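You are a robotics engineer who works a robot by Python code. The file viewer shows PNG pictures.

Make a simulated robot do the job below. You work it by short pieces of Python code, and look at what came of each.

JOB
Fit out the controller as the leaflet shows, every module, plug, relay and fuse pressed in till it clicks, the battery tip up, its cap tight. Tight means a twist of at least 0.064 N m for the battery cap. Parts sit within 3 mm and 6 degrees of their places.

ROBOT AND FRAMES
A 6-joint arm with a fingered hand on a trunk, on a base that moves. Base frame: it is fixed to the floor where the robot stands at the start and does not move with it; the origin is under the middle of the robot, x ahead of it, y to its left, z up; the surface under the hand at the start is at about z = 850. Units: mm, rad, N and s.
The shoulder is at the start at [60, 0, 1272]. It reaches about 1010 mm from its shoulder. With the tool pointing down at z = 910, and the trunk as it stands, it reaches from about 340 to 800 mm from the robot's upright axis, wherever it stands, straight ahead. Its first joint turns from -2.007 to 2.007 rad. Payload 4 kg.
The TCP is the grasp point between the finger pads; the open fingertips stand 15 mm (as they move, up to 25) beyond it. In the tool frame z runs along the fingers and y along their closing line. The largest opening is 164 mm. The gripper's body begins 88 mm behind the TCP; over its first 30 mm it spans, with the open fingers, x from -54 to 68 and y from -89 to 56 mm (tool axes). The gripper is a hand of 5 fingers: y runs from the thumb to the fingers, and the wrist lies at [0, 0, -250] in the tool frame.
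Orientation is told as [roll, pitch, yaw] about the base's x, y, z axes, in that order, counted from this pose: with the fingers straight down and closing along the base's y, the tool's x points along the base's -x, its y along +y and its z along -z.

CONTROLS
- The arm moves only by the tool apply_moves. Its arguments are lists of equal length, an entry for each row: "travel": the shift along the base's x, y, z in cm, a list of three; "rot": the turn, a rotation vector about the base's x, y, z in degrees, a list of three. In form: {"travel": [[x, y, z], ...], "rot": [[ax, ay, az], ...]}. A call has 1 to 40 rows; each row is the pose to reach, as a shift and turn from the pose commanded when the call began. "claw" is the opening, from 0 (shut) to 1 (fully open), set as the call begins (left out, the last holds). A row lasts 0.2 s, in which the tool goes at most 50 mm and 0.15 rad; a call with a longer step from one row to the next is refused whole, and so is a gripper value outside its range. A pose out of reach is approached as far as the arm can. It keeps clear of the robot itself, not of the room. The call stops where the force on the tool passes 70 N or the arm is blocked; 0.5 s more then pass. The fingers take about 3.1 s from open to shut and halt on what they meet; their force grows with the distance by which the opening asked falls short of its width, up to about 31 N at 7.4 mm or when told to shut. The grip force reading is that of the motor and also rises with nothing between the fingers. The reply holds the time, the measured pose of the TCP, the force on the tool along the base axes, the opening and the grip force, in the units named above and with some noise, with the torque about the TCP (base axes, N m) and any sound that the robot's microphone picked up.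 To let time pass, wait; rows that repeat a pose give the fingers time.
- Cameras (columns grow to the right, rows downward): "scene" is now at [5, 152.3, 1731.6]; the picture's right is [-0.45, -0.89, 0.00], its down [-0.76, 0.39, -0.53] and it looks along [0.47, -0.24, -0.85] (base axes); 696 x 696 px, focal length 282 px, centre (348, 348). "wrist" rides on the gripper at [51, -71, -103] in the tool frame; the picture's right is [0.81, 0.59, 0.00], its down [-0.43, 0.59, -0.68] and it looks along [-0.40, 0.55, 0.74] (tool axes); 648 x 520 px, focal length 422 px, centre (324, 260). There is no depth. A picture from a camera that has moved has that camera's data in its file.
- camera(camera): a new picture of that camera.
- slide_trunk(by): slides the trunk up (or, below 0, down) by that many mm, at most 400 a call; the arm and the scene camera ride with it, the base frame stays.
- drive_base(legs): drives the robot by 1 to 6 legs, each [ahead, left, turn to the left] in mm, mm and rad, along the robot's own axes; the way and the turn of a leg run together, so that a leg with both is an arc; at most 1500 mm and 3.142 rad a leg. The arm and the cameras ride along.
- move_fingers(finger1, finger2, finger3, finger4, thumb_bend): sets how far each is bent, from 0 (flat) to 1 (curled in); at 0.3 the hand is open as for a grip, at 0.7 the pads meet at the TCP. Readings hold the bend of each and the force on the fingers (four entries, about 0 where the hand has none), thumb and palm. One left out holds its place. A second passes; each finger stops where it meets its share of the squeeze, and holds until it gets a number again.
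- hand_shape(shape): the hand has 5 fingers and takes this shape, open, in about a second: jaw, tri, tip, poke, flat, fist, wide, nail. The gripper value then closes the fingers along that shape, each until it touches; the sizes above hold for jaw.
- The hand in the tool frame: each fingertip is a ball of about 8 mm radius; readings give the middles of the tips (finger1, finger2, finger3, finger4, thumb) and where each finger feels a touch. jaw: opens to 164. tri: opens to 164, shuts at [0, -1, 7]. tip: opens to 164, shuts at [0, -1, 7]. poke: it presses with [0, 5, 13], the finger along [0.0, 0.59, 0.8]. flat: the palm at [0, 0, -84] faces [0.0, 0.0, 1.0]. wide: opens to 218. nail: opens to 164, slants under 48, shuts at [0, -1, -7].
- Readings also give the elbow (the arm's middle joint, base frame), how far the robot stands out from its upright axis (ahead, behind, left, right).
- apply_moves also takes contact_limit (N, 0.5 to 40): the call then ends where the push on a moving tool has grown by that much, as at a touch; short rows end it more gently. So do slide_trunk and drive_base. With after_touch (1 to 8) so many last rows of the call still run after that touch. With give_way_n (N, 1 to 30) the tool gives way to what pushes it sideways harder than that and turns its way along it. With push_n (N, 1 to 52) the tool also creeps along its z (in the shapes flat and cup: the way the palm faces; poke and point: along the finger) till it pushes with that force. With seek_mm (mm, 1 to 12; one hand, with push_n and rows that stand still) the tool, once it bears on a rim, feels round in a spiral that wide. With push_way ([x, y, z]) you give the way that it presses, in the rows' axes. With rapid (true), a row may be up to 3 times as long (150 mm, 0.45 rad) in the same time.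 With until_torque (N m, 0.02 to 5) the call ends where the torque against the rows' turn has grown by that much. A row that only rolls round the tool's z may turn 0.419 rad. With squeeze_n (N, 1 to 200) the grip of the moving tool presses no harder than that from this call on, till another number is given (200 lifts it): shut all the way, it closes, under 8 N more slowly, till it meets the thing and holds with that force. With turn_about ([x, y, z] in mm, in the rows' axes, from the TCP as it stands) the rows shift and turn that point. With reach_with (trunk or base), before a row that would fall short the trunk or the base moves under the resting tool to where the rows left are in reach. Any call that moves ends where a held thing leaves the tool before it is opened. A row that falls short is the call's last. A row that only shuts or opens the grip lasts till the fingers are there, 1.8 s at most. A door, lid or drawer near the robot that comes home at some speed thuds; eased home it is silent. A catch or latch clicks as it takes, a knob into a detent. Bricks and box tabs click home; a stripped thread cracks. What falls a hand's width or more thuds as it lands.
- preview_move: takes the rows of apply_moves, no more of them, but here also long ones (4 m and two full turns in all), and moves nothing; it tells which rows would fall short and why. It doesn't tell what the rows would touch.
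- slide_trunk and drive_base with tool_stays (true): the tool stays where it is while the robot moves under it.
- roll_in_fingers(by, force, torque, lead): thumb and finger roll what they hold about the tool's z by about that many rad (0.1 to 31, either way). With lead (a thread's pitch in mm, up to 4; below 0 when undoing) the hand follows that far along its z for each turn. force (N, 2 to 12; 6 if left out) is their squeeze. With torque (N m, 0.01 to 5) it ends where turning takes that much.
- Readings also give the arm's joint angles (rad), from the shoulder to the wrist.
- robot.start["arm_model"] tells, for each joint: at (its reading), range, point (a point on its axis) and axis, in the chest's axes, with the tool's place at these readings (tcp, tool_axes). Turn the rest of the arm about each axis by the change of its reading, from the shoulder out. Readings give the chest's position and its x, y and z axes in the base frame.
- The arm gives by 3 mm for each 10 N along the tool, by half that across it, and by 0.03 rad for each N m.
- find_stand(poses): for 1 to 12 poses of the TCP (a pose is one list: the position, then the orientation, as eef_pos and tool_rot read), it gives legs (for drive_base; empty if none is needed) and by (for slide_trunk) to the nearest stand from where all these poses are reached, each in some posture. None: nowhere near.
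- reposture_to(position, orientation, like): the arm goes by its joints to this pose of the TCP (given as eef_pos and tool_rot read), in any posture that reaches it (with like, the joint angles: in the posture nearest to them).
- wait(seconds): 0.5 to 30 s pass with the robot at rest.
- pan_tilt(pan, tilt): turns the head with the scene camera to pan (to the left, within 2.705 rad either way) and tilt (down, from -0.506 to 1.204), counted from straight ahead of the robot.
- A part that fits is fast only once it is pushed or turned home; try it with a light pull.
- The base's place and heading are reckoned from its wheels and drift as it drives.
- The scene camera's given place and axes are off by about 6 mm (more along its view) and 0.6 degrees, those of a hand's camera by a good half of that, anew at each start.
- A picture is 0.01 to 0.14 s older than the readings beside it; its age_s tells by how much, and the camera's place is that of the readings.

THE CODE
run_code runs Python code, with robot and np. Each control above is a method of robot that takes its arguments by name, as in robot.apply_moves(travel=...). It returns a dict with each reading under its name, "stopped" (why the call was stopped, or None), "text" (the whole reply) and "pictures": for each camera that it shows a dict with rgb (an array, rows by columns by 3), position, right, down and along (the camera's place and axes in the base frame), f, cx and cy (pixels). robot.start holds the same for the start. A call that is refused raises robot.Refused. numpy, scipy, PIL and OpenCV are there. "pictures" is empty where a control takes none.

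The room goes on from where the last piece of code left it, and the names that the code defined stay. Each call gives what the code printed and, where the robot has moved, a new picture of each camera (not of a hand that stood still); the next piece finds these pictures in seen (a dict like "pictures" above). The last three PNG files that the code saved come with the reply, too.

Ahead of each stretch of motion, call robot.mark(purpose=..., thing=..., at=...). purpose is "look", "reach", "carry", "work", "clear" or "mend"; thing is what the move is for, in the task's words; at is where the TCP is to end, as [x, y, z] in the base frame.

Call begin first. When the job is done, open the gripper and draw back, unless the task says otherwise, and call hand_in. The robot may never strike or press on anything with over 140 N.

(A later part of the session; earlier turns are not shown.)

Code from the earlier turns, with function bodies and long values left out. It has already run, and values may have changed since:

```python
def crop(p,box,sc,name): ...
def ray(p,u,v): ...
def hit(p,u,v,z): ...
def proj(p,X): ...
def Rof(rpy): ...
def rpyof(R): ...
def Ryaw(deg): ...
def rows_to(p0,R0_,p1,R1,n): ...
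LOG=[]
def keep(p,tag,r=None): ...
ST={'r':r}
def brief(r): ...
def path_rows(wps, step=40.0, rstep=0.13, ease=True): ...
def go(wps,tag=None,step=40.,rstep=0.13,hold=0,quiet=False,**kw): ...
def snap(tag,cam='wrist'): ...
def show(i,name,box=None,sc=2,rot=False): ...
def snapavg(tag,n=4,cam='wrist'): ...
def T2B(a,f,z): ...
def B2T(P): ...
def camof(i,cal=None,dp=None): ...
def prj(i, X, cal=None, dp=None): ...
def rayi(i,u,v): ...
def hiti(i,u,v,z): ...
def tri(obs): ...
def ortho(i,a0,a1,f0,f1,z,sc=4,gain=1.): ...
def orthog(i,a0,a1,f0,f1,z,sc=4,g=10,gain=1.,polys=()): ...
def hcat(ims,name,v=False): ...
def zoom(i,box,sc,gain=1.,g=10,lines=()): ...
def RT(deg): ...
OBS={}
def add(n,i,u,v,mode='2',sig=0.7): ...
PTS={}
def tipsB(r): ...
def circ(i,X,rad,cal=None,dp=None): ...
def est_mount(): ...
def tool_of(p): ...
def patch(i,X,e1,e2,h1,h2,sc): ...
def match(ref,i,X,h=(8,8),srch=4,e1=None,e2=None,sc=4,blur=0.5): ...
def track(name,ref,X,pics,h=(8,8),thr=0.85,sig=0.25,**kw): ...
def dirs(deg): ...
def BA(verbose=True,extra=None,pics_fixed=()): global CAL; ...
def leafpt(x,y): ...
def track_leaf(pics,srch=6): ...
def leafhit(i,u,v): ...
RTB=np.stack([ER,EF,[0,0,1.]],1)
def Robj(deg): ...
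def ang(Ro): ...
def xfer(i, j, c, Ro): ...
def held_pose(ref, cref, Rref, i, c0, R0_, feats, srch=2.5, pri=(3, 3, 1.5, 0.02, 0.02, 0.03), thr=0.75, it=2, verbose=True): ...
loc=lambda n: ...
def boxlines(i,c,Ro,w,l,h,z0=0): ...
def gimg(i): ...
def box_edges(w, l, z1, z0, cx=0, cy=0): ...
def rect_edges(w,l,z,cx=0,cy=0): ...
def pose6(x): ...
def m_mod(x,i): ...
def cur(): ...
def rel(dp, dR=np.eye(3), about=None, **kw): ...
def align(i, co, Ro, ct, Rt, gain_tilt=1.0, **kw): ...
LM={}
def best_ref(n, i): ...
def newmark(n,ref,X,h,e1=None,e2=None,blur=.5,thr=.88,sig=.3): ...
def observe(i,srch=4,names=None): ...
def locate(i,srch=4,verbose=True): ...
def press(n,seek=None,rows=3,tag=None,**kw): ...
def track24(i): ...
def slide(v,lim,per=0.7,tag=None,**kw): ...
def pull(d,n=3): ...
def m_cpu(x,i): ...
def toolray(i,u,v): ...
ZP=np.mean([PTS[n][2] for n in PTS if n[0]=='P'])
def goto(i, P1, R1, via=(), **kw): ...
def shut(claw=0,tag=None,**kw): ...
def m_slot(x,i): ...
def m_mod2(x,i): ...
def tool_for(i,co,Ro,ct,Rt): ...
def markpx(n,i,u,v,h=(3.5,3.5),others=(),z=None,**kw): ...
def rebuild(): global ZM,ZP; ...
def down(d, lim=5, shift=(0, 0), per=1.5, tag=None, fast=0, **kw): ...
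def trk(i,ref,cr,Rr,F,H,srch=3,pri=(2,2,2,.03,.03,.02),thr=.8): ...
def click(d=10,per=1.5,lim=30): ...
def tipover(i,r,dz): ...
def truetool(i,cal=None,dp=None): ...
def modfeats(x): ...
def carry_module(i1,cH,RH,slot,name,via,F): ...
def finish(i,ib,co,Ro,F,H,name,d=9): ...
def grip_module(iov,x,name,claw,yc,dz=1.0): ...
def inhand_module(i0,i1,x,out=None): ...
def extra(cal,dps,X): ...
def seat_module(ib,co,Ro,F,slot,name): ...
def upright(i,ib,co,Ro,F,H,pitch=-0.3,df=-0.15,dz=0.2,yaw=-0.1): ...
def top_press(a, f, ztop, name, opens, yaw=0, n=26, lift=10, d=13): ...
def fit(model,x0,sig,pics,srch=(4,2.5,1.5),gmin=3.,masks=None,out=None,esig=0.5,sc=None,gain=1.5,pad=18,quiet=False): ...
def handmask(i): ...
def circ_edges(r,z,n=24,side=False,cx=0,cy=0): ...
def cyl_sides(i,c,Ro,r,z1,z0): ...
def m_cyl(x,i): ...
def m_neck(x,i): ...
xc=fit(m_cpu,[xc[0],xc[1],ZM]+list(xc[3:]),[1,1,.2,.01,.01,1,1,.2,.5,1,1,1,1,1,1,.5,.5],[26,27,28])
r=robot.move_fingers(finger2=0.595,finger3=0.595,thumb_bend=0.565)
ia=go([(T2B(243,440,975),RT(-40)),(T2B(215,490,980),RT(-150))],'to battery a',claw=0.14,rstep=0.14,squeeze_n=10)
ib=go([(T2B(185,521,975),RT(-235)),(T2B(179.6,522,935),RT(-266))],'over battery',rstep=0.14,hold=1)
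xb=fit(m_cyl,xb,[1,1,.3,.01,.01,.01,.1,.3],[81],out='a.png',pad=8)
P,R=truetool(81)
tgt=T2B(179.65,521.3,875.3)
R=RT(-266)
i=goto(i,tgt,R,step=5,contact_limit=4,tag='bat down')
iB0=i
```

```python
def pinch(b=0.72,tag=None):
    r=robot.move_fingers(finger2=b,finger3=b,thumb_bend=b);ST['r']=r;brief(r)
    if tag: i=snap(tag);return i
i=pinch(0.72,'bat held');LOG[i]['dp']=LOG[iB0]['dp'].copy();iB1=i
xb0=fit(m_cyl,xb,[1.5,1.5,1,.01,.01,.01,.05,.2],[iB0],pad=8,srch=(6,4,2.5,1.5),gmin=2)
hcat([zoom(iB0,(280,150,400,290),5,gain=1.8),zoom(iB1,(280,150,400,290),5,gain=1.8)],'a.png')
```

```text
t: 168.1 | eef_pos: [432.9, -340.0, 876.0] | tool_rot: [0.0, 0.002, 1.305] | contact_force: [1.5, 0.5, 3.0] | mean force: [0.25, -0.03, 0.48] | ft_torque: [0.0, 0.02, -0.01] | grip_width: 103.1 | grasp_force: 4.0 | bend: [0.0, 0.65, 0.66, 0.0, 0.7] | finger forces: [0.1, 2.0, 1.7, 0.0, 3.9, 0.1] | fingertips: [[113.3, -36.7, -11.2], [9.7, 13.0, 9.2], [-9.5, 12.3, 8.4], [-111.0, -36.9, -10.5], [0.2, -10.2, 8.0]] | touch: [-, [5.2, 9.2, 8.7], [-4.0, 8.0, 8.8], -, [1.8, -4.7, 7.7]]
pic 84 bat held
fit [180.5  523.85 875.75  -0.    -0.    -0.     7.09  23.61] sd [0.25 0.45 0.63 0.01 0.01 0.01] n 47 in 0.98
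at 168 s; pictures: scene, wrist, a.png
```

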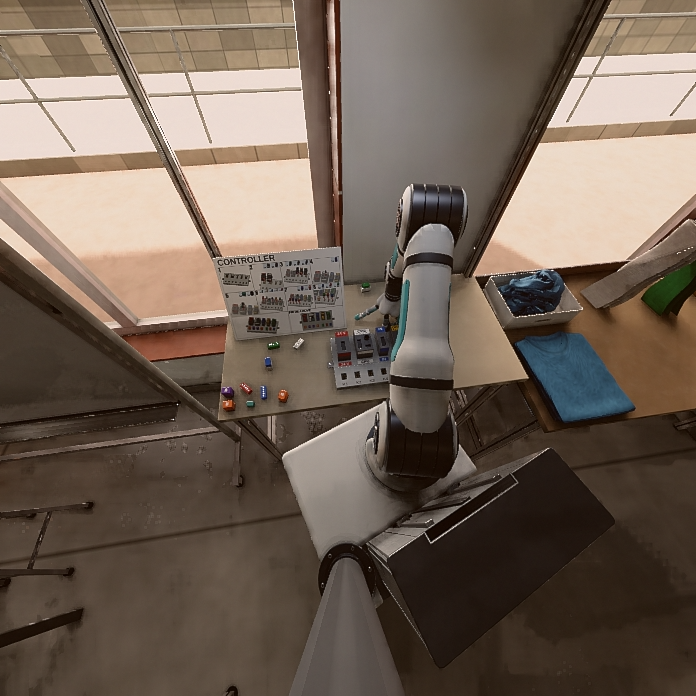

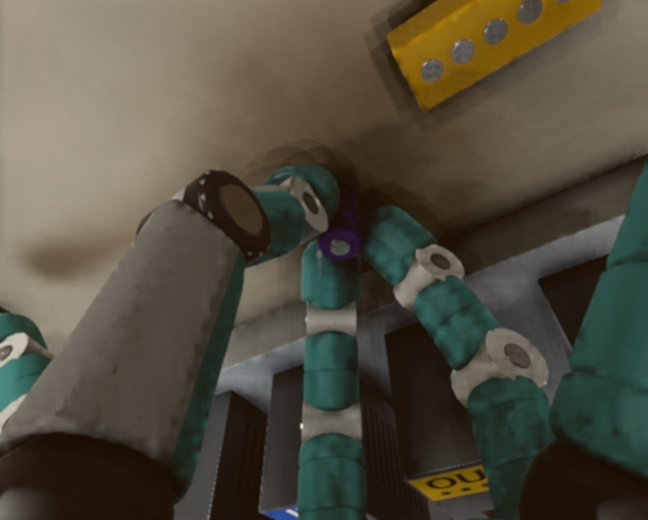

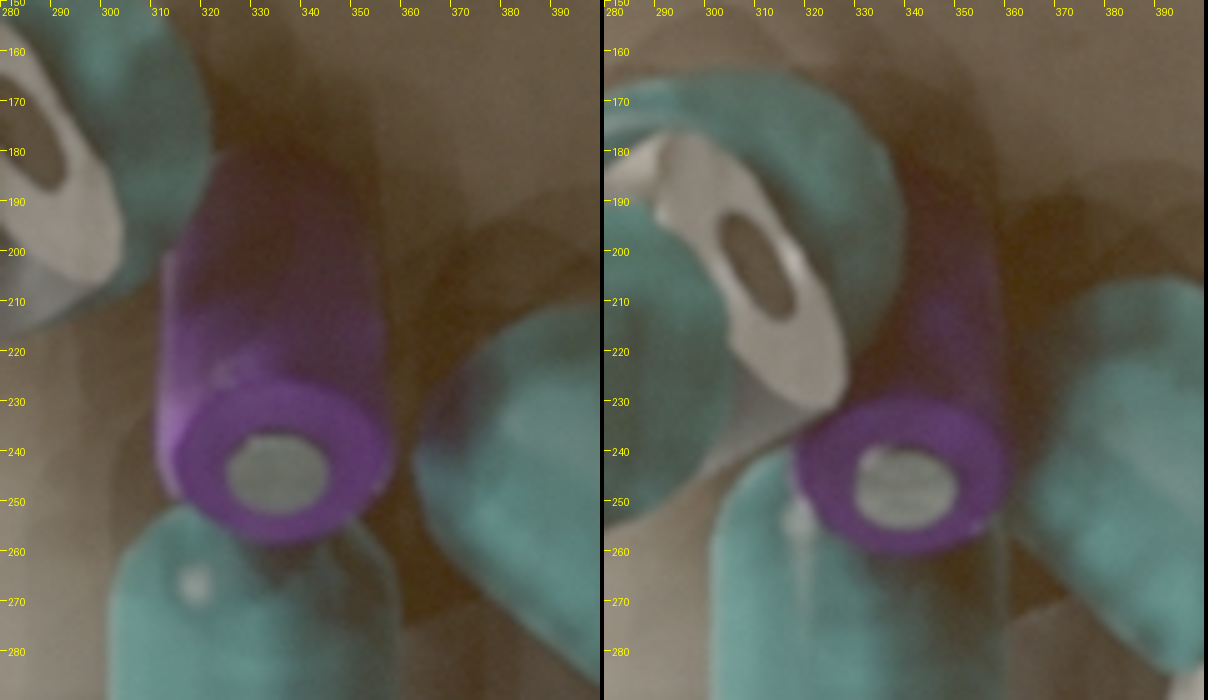

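```python
i=pinch(0.76,'bat held2');LOG[i]['dp']=LOG[iB0]['dp'].copy();iB1=i
robot.mark(purpose='carry',thing='battery',at=list(T2B(73,427,968)))
P,R=cur()
ia=go([(P+T2B(0,3,50),R),(P+T2B(-5,0,95),RT(-255)),(T2B(95,450,990),RT(-200))],'bat carry',step=30)
ib=go([(T2B(73,427,972),RT(-180))],'bat over',step=20,hold=1)
locate(ia);locate(ib);show(ia,'a.png');show(ib,'b.png')
```

```text
t: 169.0 | eef_pos: [433.3, -339.6, 874.6] | tool_rot: [0.0, 0.002, 1.305] | contact_force: [0.2, -0.4, 1.2] | mean force: [0.56, -0.12, 1.29] | ft_torque: [0.01, -0.02, 0.01] | grip_width: 103.5 | grasp_force: 8.2 | bend: [0.0, 0.63, 0.65, 0.0, 0.71] | finger forces: [0.0, 4.9, 4.6, 0.0, 6.3, 0.0] | fingertips: [[113.3, -36.7, -11.2], [10.9, 15.3, 9.8], [-10.3, 12.4, 8.8], [-111.0, -36.9, -10.5], [0.3, -5.2, 6.2]] | touch: [-, [6.6, 11.2, 9.2], [-4.1, 9.6, 9.5], -, [0.7, -1.4, 6.6]]
pic 85 bat held2
t: 171.9 | eef_pos: [392.6, -237.6, 988.3] | tool_rot: [0.001, -0.001, 2.456] | contact_force: [-0.8, 1.1, 0.1] | ft_torque: [0.02, 0.0, 0.01] | grip_width: 103.5 | grasp_force: 7.6 | bend: [0.0, 0.63, 0.65, 0.0, 0.71] | finger forces: [0.0, 4.9, 4.6, 0.0, 5.9, 0.0] | fingertips: [[113.3, -36.7, -11.2], [12.2, 15.0, 9.3], [-8.4, 12.8, 8.5], [-111.0, -36.9, -10.5], [-0.1, -5.6, 5.7]] | touch: [-, [7.3, 10.9, 8.6], [-3.7, 10.1, 8.8], -, [1.8, -0.8, 7.2]] | joints allow a turn about the tool's z of: [1.047, -4.712]
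pic 86 bat carry
t: 173.1 | eef_pos: [376.9, -209.2, 970.9] | tool_rot: [0.001, 0.002, 2.805] | contact_force: [-0.3, -0.2, 0.5] | ft_torque: [0.01, -0.02, 0.0] | grip_width: 103.5 | grasp_force: 7.5 | bend: [0.0, 0.63, 0.65, 0.0, 0.71] | finger forces: [0.0, 4.9, 4.5, 0.1, 5.9, 0.0] | fingertips: [[113.3, -36.7, -11.2], [12.2, 15.0, 9.3], [-8.4, 12.8, 8.5], [-111.0, -36.9, -10.5], [-0.1, -5.6, 5.7]] | touch: [-, [6.5, 10.7, 8.6], [-3.7, 9.6, 8.9], -, [0.7, -0.5, 6.9]] | joints allow a turn about the tool's z of: [1.396, -4.538]
pic 87 bat over
located 86 marks 4 plate 4 med 0.15 max 1.40 [-0.37 -0.76 -0.48] [ 0.27  0.49 -0.15]
located 87 marks 8 plate 8 med 0.25 max 1.38 [ 0.11 -0.72  0.06] [ 0.4  -0.39 -0.94]
at 173 s; pictures: scene, wrist, a.png, b.png
```

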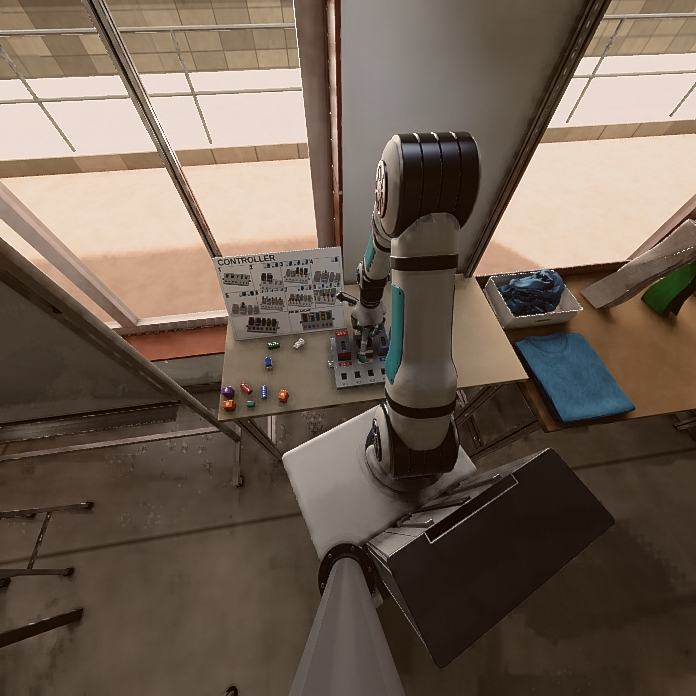

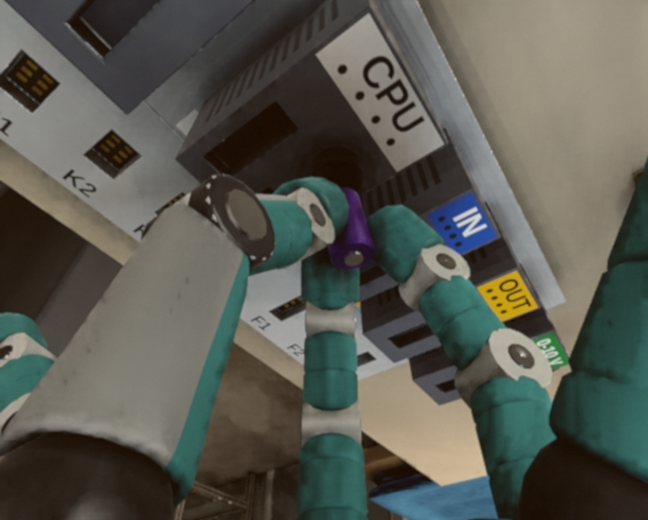

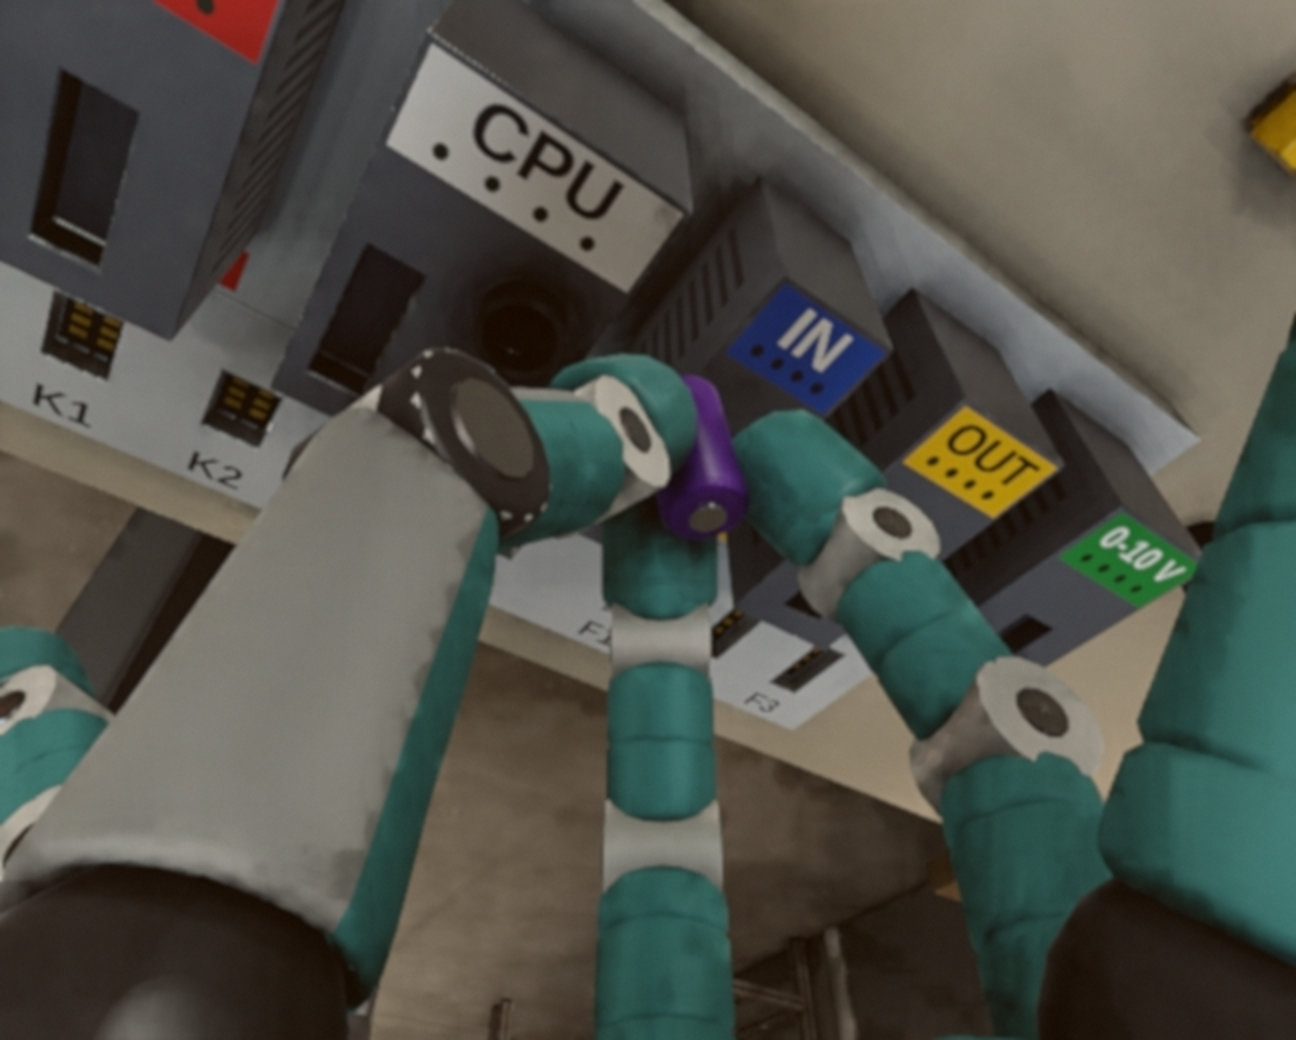

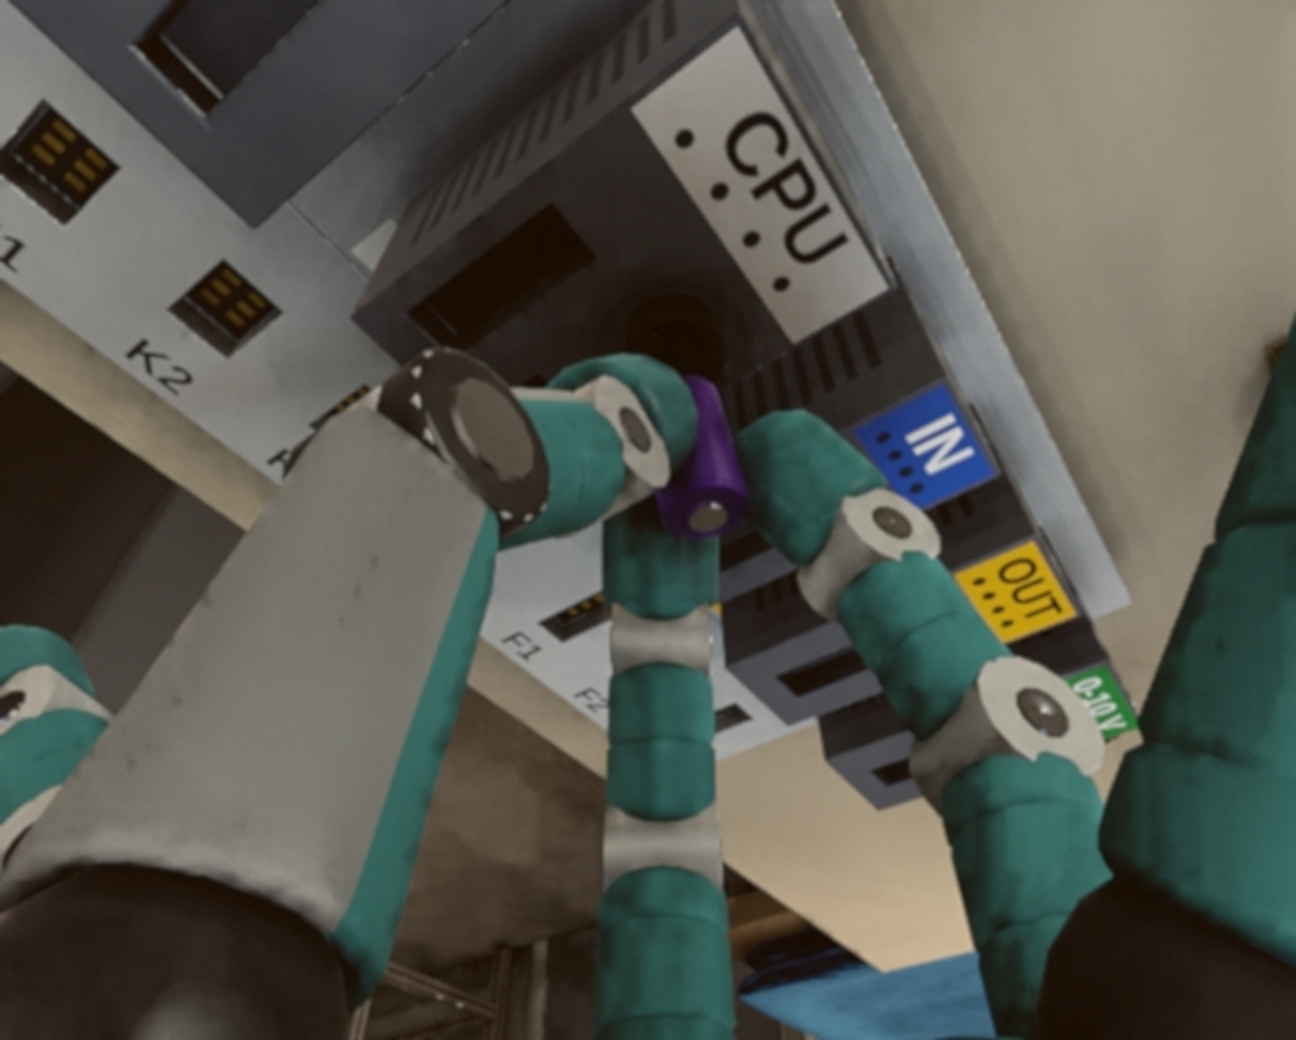

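```python
def m_bat(x,i):
    c,Ro=pose6(x);r,h=6.95,23.9
    return c,Ro,circ_edges(r-.3,0)+circ_edges(r,-h,side=True)+cyl_sides(i,c,Ro,r,-.5,-h)+circ_edges(3.0,2.2,16)
# check the nub model on the standing battery
x_=fit(m_bat,[179.6,521.2,874.6,0,0,0],[1,1,1,.01,.01,.01],[53,54,81],out='c.png',pad=8)
P,R=truetool(87);o,d=rayi(87,352,256);c0=o+d*((P-R[:,2]*0.0-o)@R[:,2])/(d@R[:,2]);print('top in tool',(c0-P)@R)
res=[]
for tx,ty in((0,0),(0,8),(5,8),(-5,8)):
    x_=fit(m_bat,list(B2T(c0))+[tx,ty,0],[1.5,1.5,.8,10,10,.01],[87],srch=(5,3,2,1.5),gmin=2.5,masks={87:[(280,170,347,243)]});c_,R_=pose6(x_);print((c_-P)@R,(c_-R_[:,2]*8.5-P)@R,'bottom',B2T(c_-R_[:,2]*24))
x_=fit(m_bat,x_,[1.5,1.5,.8,10,10,.01],[87],srch=(2,1.5),gmin=2.5,masks={87:[(280,170,347,243)]},out='a.png',pad=14,gain=2)
xcs=fit(m_cpu,[63.9,422.5,ZP+55.5,0,0,0]+list(xc[6:]),[1,1,.5,.3,.3,.3]+[.1]*11,[86,87],out='b.png')
```

```text
fit [179.57 521.12 875.37  -0.    -0.    -0.  ] sd [0.04 0.07 0.11 0.01 0.01 0.01] n 188 in 0.87
top in tool [ 1.45  8.64 -0.  ]
fit [ 80.88 428.82 972.19  -5.08   1.6    0.  ] sd [0.57 0.31 0.68 0.72 1.91 0.01] n 41 in 0.93
[2.1  8.27 0.03] [1.35 8.03 8.5 ] bottom [ 80.21 426.7  948.3 ]
fit [ 80.6  428.96 972.52  -1.55  11.51   0.  ] sd [0.56 0.31 0.67 0.57 1.2  0.01] n 42 in 0.86
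[ 2.24  7.99 -0.29] [2.01 6.29 8.03] bottom [ 75.81 428.31 949.01]
fit [ 81.05 428.62 972.17   6.43  13.9    0.  ] sd [0.54 0.29 0.66 0.55 1.14 0.01] n 40 in 0.88
[1.9  8.44 0.06] [2.85 6.4  8.25] bottom [ 75.32 431.31 949.02]
fit [ 80.87 428.81 972.4   -1.12  12.31  -0.  ] sd [0.58 0.31 0.68 0.58 1.25 0.01] n 37 in 0.92
[ 2.08  8.26 -0.17] [1.92 6.44 8.13] bottom [ 75.75 428.34 948.95]
fit [ 80.57 428.97 972.71  -1.43  11.72  -0.  ] sd [0.57 0.31 0.67 0.59 1.34 0.01] n 40 in 0.88
fit [ 62.62 422.52 927.48  -0.11  -0.78   0.1   54.83  87.71  55.36  11.64 -27.79  18.4   10.44 -15.77 -15.82  12.29  35.99] sd [0.05 0.06 0.11 0.1  0.07 0.05] n 514 in 0.94
at 173 s; pictures: c.png, a.png, b.png
```

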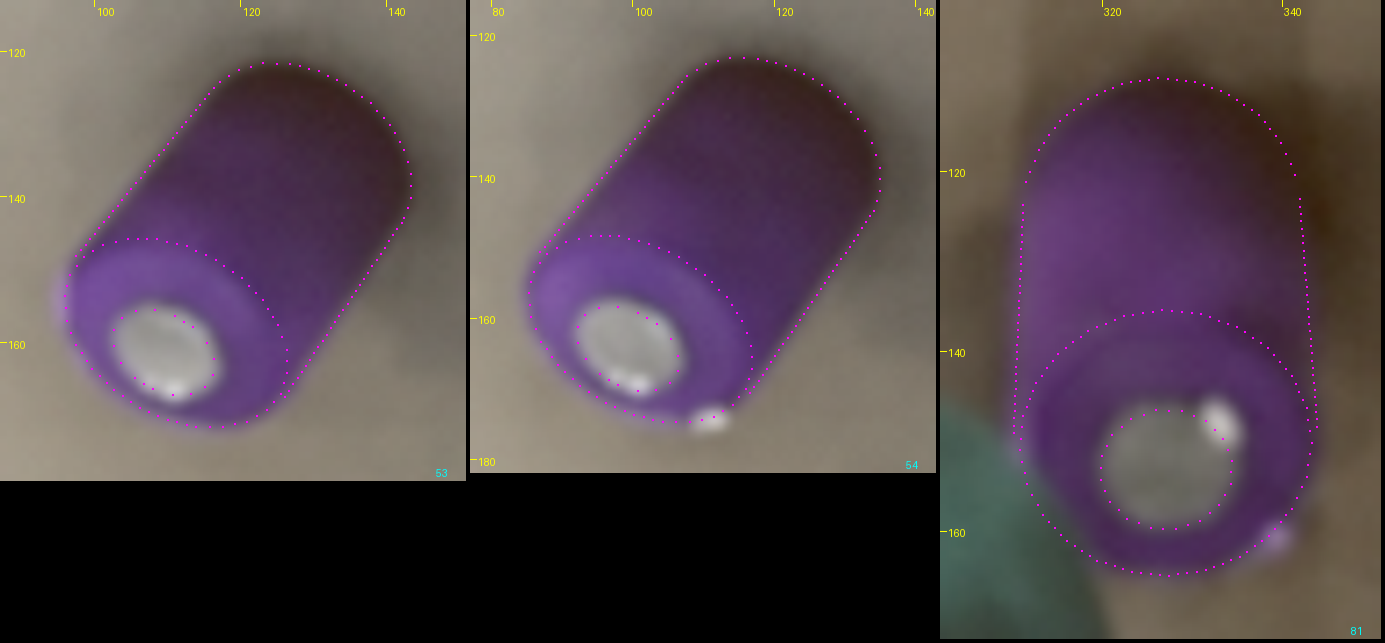

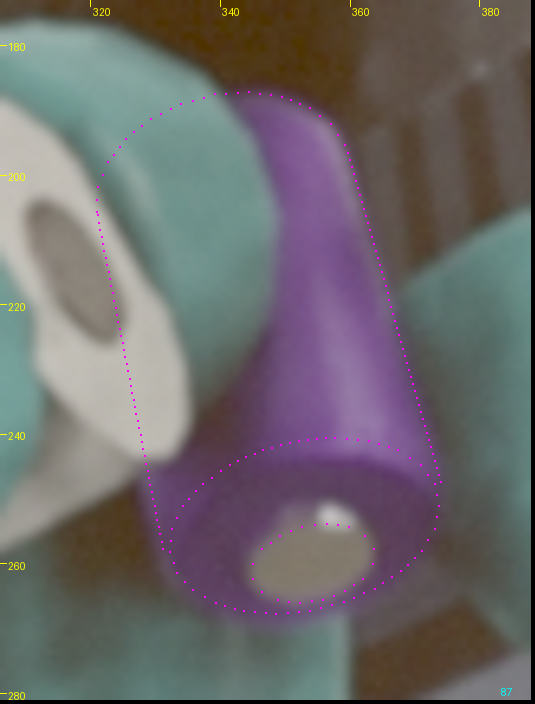

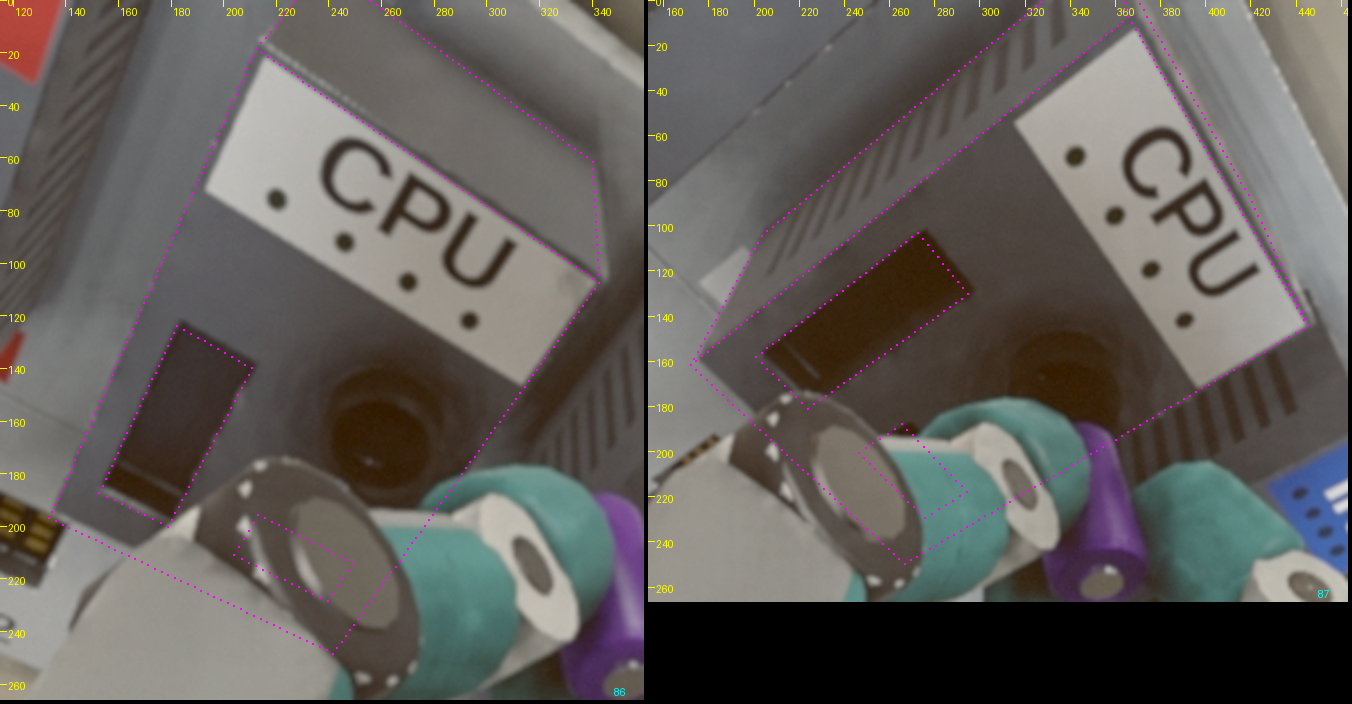

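```python
ZS=ZP+55.5
MOD={'24':(-8.6,422.3,44.7,24,51),'CPU':(63.3,422.6,54.8,34,86),'IN':(130.7,422.4,31.2,55,55),'OUT':(187.5,422.4,35.1,72,80),'010':(248.3,422.6,39.2,79,86)}
for n,(a,f,w,t0,ref) in MOD.items():
    for k,(dx,dy,h) in enumerate([(-.22,31,(w*.2,8)),(.2,31,(w*.2,8))]):
        nm='M%s%d'%(n,k);newmark(nm,ref,T2B(a+dx*w,f+dy,ZS),h,blur=.55,thr=.86,sig=.35);LM[nm]['t0']=t0
_obs0=observe
def observe(i,srch=4,names=None):
    return _obs0(i,srch,[n for n in (names or LM) if i>=LM[n].get('t0',0) and i<=LM[n].get('t1',1e9)])
for i in [25,26,31,32,35,36,40,41,51,52,54,55,56,59,60,61,70,71,72,76,77,78,80,81,86,87]:
    observe(i,3,[n for n in LM if n[0]=='M'])
for n in LM:
    if n[0]=='M':print(n,sorted(OBS[n]))
add('plateBR',86,1199,437);add('plateBR',87,1130,602)
rebuild()
for n in LM:
    if n[0]=='M':print(n,B2T(PTS[n]),'max res %.1f'%max(np.abs(prj(i,PTS[n])-OBS[n][i][:2]).max() for i in OBS[n]))
xcs=fit(m_cpu,[63.5,422.6,ZS,0,0,0]+list(xc[6:]),[1,1,.3,.2,.2,.3]+[.1]*11,[55,71,86,87],out='b.png',masks={55:[(0,0,400,520)]})
cS,RS=pose6(xcs)
xn=fit(m_neck,list(B2T(cS+RS@[11.7,4.5,6]))+[0,0,0,9.7,6,7.75],[1,1,.7,.01,.01,.01,.2,.5,.2],[55,60,86,87],out='a.png',pad=8,gain=2.4,gmin=1.5,srch=(2.5,2,1.5));print((pose6(xn)[0]-cS)@RS)
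```

```text
M240 [25, 35, 40, 41, 51, 59, 60, 61]
M241 [25, 40, 41, 51, 59, 60, 61]
MCPU0 [51, 52, 54, 59, 60, 61, 76, 77, 78, 86, 87]
MCPU1 [35, 59, 60, 61, 76, 77, 78, 81, 86, 87]
MIN0 [55, 70, 71, 76, 77, 78, 86, 87]
MIN1 [55, 70, 71, 76, 77, 78, 86, 87]
MOUT0 [72, 80, 81, 86, 87]
MOUT1 [72, 80, 86, 87]
M0100 [81, 86]
M0101 [80, 86]
cal [-2.53, -0.08, 5.3] [1.0, 1.1, -0.8, 0.1, -0.7] sd [0.17, 0.18, 0.23, 0.67, 0.65, 0.59, 1.0, 0.42] chi2 896 3211 extra [ 0.16 -0.24 -0.31  0.02 -0.16 -0.   -0.23  0.18 -0.2   0.19  0.02  0.7 ]
ZP,ZM 871.8535666159733 913.524949340449
M240 [-19.21 453.69 926.93] max res 0.1
M241 [ -0.75 453.85 926.73] max res 0.1
MCPU0 [ 51.48 453.83 927.08] max res 0.3
MCPU1 [ 74.55 453.77 927.14] max res 0.5
MIN0 [123.08 453.57 927.26] max res 1.0
MIN1 [136.17 453.55 927.21] max res 1.1
MOUT0 [179.78 453.65 927.16] max res 0.3
MOUT1 [194.67 453.72 927.19] max res 0.2
M0100 [239.69 453.46 927.45] max res 0.2
M0101 [255.39 453.72 928.19] max res 0.0
fit [ 62.93 422.86 926.49   0.63  -0.12   0.04  55.14  87.16  55.35  11.64 -27.59  18.34  10.47 -15.95 -15.51  12.21  36.05] sd [0.03 0.04 0.04 0.06 0.08 0.05] n 937 in 0.82
fit [ 75.2  427.59 933.86  -0.    -0.    -0.     9.77   6.46   7.71] sd [0.05 0.06 0.09 0.01 0.01 0.01] n 170 in 0.96
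[12.29  4.81  7.3 ]
at 173 s; pictures: b.png, a.png
```

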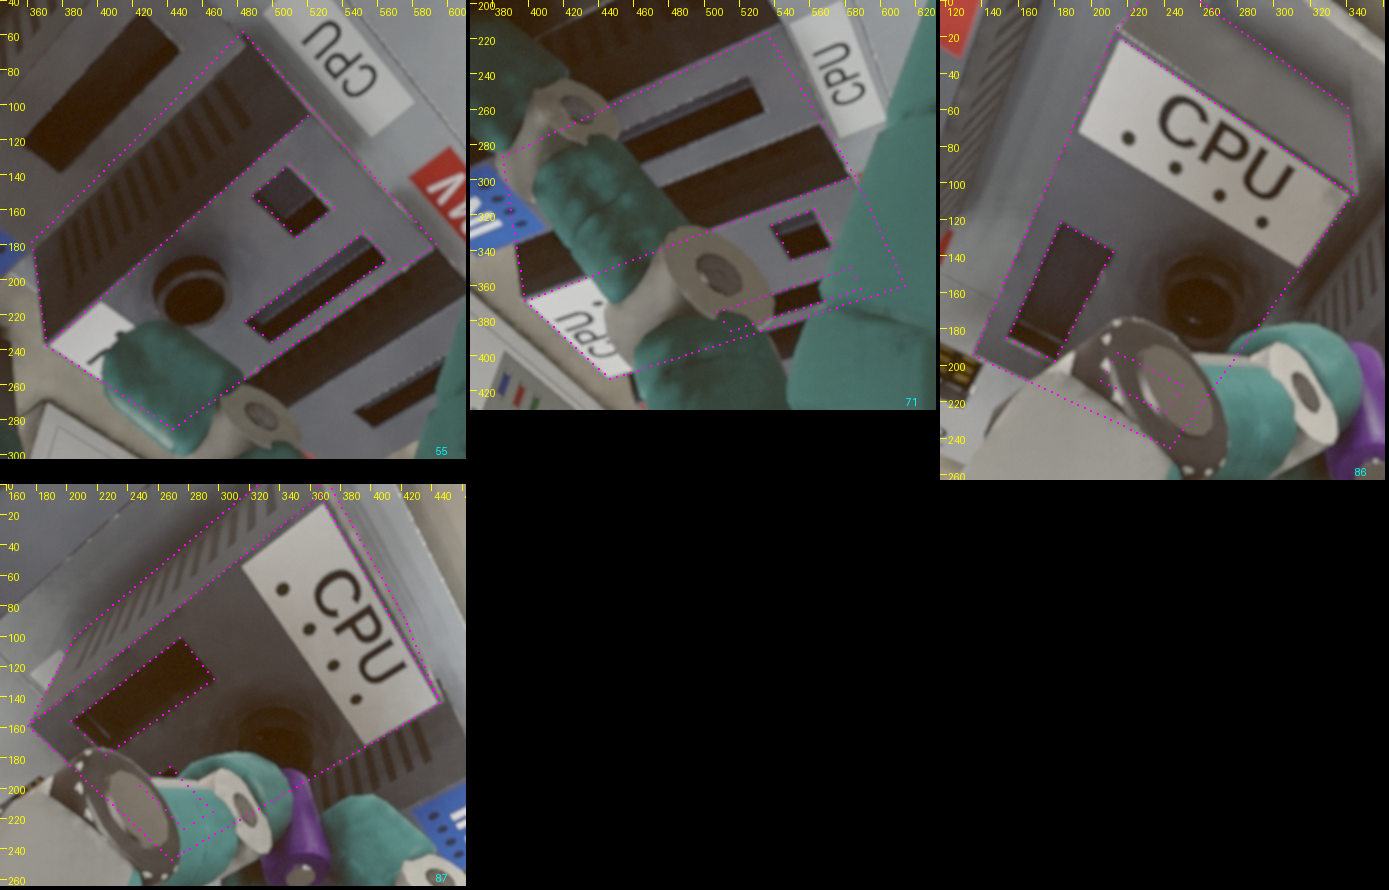

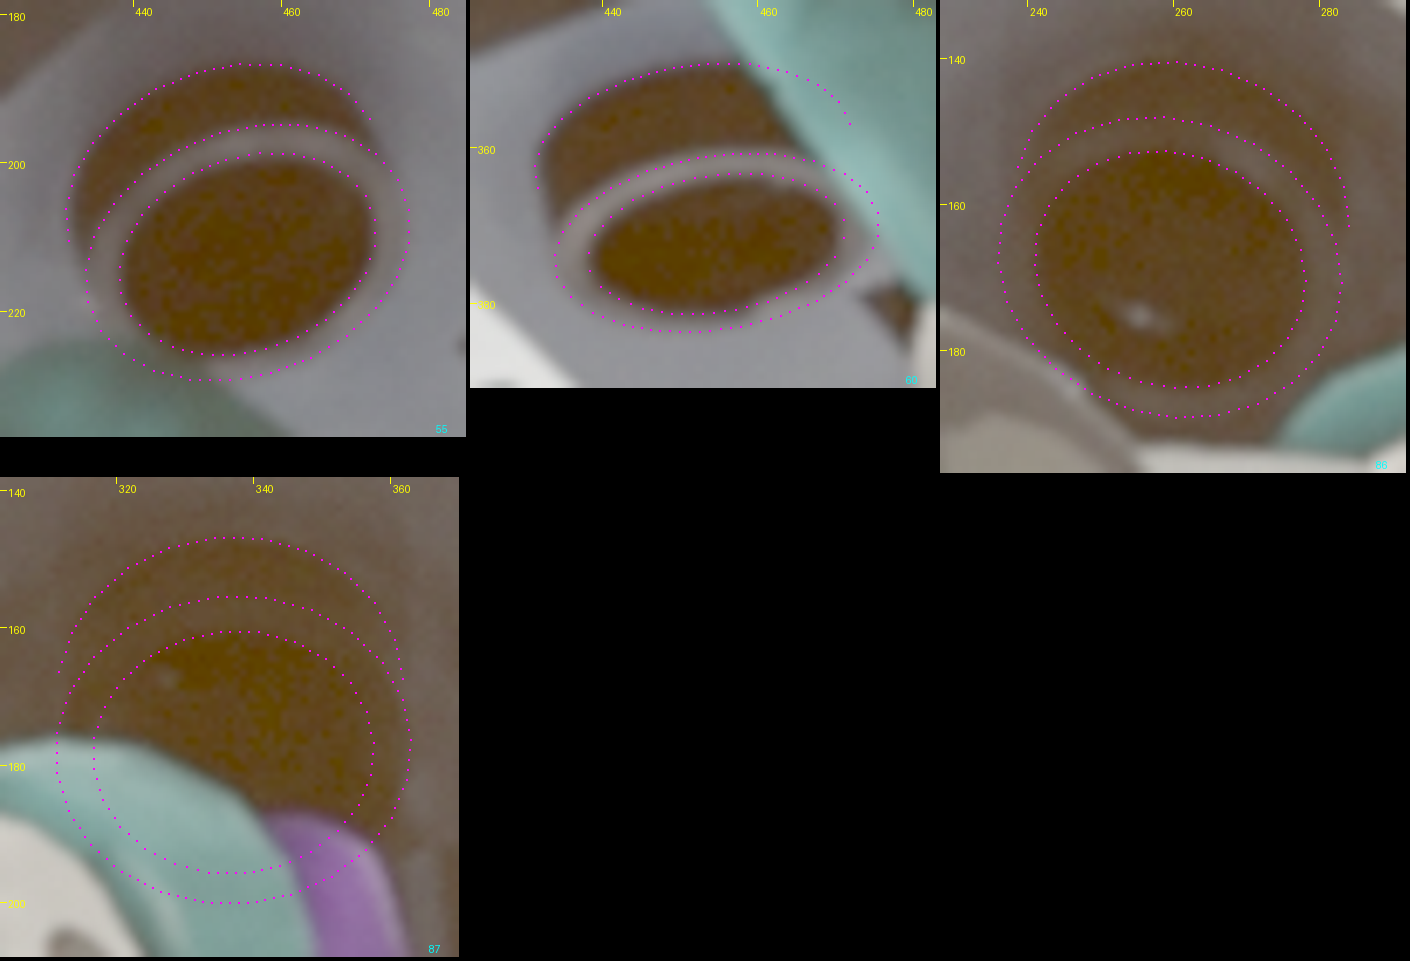

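```python
MB={87:[(280,170,347,243)]}
xbh=fit(m_bat,x_,[1.5,1.5,.6,10,10,.01],[87],srch=(3,2,1.5),gmin=2.5,masks=MB);cb,Rb=pose6(xbh);P,R=truetool(87);print((cb-P)@R,(cb-Rb[:,2]*8.5-P)@R)
WELL=T2B(75.2,427.6,933.9)
robot.mark(purpose='carry',thing='battery',at=list(WELL+[-6,0,24]))
i=align(87,cb,Rb,WELL+[0,0,24+3],Robj(0),step=6,rstep=0.06,tag='bat low',hold=1);locate(i)
c1,R1=xfer(87,i,cb,Rb);print(B2T(c1),ang(R1),B2T(c1-24*R1[:,2]))
x1=fit(m_bat,list(B2T(c1))+list(ang(R1)),[.5,.5,.3,3,3,.01],[i],srch=(3,2,1.5),gmin=2.5,masks={i:MB[87]});c1,R1=pose6(x1);print(B2T(c1-24*R1[:,2]))
E=m_neck(xn,i)[2];cn=pose6(xn)[0]
zoom(i,(280,140,400,290),6,gain=2.2,lines=[[prj(i,cn+RTB@e[0]),prj(i,cn+RTB@e[1])] for e in E[:24]+E[48:]][::2]).save('a.png')
```

```text
fit [ 80.27 428.99 972.93  -1.69  10.96  -0.  ] sd [0.46 0.26 0.54 0.6  1.43 0.01] n 39 in 0.90
[ 2.2   7.74 -0.77] [1.94 6.12 7.57]
align shift [ -5.07  -1.39 -12.03] rot [  1.69 -10.96  -0.16]
t: 174.4 | eef_pos: [379.1, -204.5, 958.5] | tool_rot: [0.194, 0.033, 2.807] | contact_force: [-0.2, -0.3, 0.4] | ft_torque: [0.01, 0.02, 0.0] | grip_width: 103.5 | grasp_force: 7.9 | bend: [0.0, 0.63, 0.65, 0.0, 0.71] | finger forces: [0.0, 4.9, 4.3, 0.1, 5.7, 0.1] | fingertips: [[113.3, -36.7, -11.2], [12.2, 15.0, 9.3], [-8.4, 12.8, 8.5], [-111.0, -36.9, -10.5], [-0.1, -5.6, 5.7]] | touch: [-, [6.8, 10.8, 9.4], [-3.6, 9.5, 8.6], -, [1.2, -0.9, 7.0]] | joints allow a turn about the tool's z of: [0.873, -5.061]
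pic 88 bat low
located 88 marks 14 plate 14 med 0.34 max 7.05 [-0.09  0.15  1.22] [ 1.6   0.1  -0.16]
[ 74.68 428.15 961.03] [0.16 0.02 0.17] [ 74.67 428.21 937.03]
fit [ 74.69 428.14 961.09   0.42   0.48   0.17] sd [0.29 0.15 0.24 0.47 0.93 0.01] n 39 in 0.85
[ 74.49 428.32 937.09]
at 174 s; pictures: scene, wrist, a.png
```

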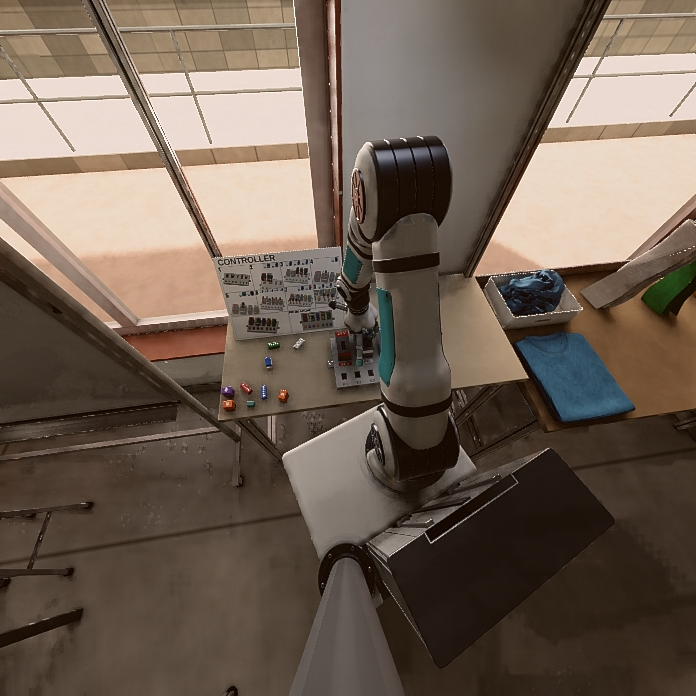

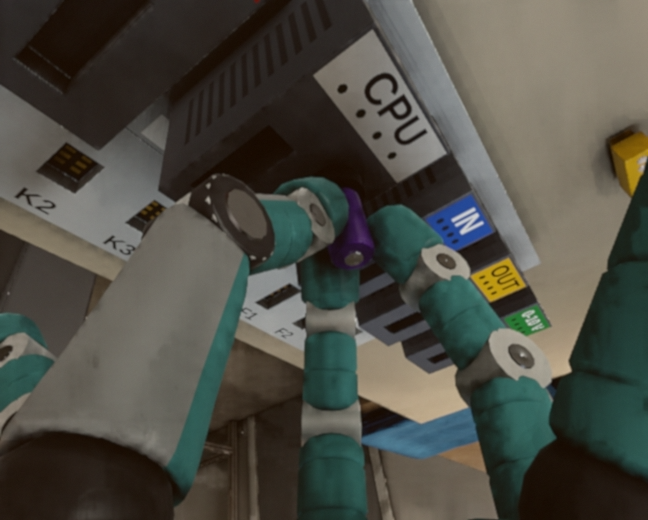

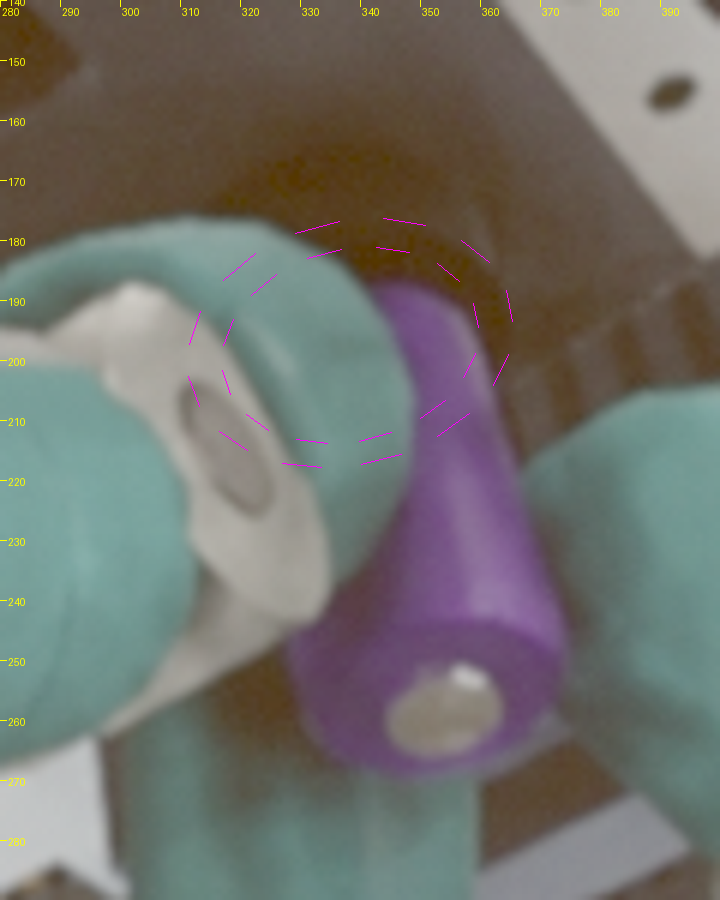

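```python
i=down(9.5,2.5,(0.65,-0.7),per=1.0,tag='bat in');locate(i)
c2,R2=xfer(88,i,c1,R1)
x2=fit(m_bat,list(B2T(c2))+list(ang(R2)),[.5,.5,.5,3,3,.01],[i],srch=(3,2,1.5),gmin=2.5,masks={i:MB[87]+[(330,170,380,205)]});c2,R2=pose6(x2);print(B2T(c2-24*R2[:,2]))
hcat([zoom(j,(280,140,400,290),5,gain=2.2) for j in (88,i)],'a.png')
```

```text
t: 175.7 | eef_pos: [377.4, -204.2, 956.9] | tool_rot: [0.194, 0.033, 2.807] | contact_force: [0.3, -0.5, 0.6] | ft_torque: [0.03, -0.01, -0.02] | grip_width: 103.5 | grasp_force: 7.8 | bend: [0.0, 0.63, 0.65, 0.0, 0.71] | finger forces: [0.1, 5.1, 4.6, 0.1, 5.9, 0.0] | fingertips: [[113.3, -36.7, -11.2], [12.2, 15.0, 9.3], [-9.7, 12.0, 9.1], [-111.0, -36.9, -10.5], [-0.1, -5.6, 5.7]] | touch: [-, [7.1, 10.9, 8.3], [-3.3, 10.1, 8.4], -, [0.2, -1.0, 6.7]] | joints allow a turn about the tool's z of: [0.873, -5.061] | stopped in row 4: the force on the tool changed by as much as was asked; the commanded pose now lies on the row's line, as far along as the tool got
pic 89 bat in
located 89 marks 13 plate 13 med 0.23 max 0.56 [-0.81  0.43  0.58] [ 0.08  0.63 -0.64]
fit [ 75.48 426.91 959.66   0.71   0.59   0.25] sd [0.37 0.18 0.31 0.83 1.64 0.01] n 31 in 0.84
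[ 75.23 427.21 935.66]
at 176 s; pictures: scene, wrist, a.png
```

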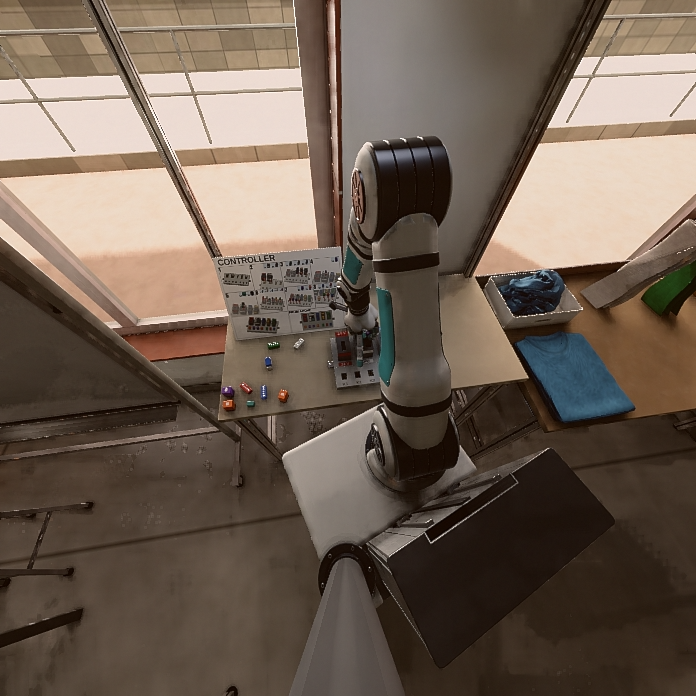

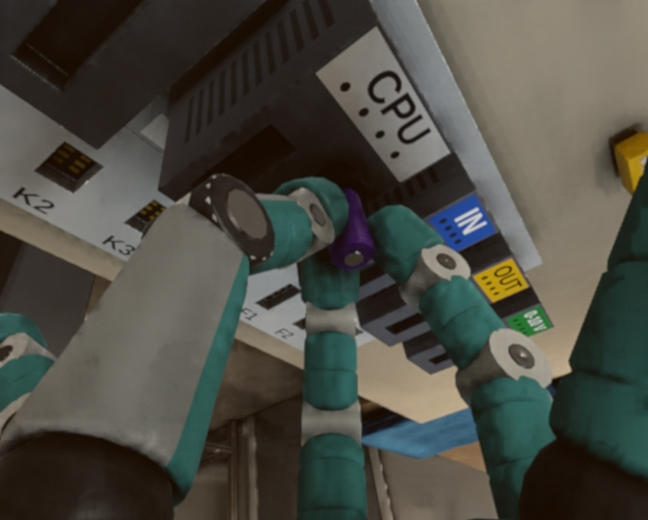

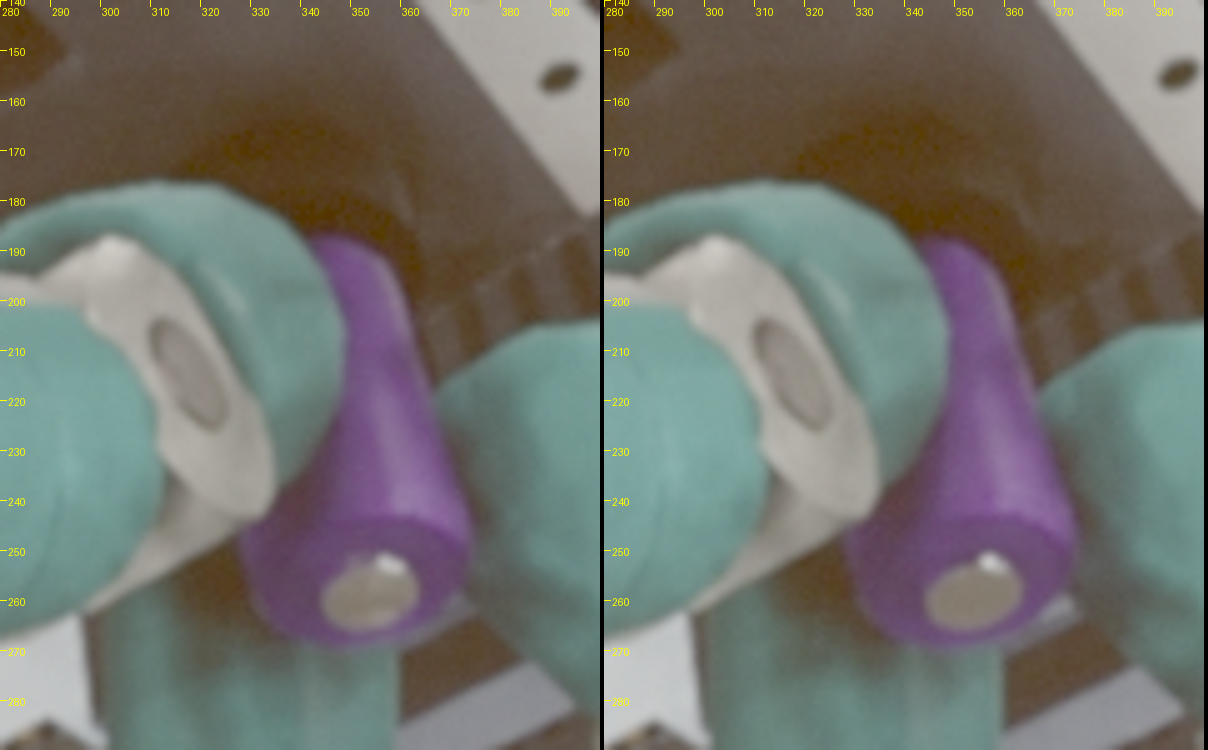

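```python
HB=24.8
def m_bat(x,i):
    c,Ro=pose6(x);r,h=6.95,(x[6] if len(x)>6 else HB)
    return c,Ro,circ_edges(r-.7,0)+circ_edges(r,-h+.4,side=True)+cyl_sides(i,c,Ro,r,-.7,-h+.4)+circ_edges(3.0,1.6,16)
x_=fit(m_bat,[179.6,521.2,875.3,0,0,0,24.8],[1,1,1,.01,.01,.01,1],[53,54,81,80],out='c.png',pad=8);HB=x_[6]
for dz in (0,-1):
  x2=fit(m_bat,list(B2T(c2)+[0,0,dz])+list(ang(R2)),[1,1,.4,5,5,.01],[89],srch=(3,2,1.5),gmin=2.5,masks={89:MB[87]},out='a.png',gain=2.2);c3,R3=pose6(x2);P,R=truetool(89);print(B2T(c3-HB*R3[:,2]),(c3-P)@R,(c3-R3[:,2]*8.5-P)@R)
```

```text
fit [179.49 521.5  875.67  -0.     0.    -0.    25.11] sd [0.04 0.06 0.11 0.01 0.01 0.01] n 219 in 0.94
fit [ 75.85 426.67 959.84   0.43  -0.84   0.25] sd [0.4  0.17 0.34 0.4  0.86 0.01] n 46 in 0.96
[ 76.22 426.86 934.73] [ 1.97  8.16 -1.  ] [1.75 6.65 7.37]
fit [ 76.24 426.42 958.89   2.3    3.19   0.25] sd [0.42 0.19 0.35 0.62 1.31 0.01] n 40 in 0.75
[ 74.84 427.42 933.83] [1.68 8.35 0.  ] [1.73 6.26 8.24]
at 176 s; pictures: c.png, a.png
```

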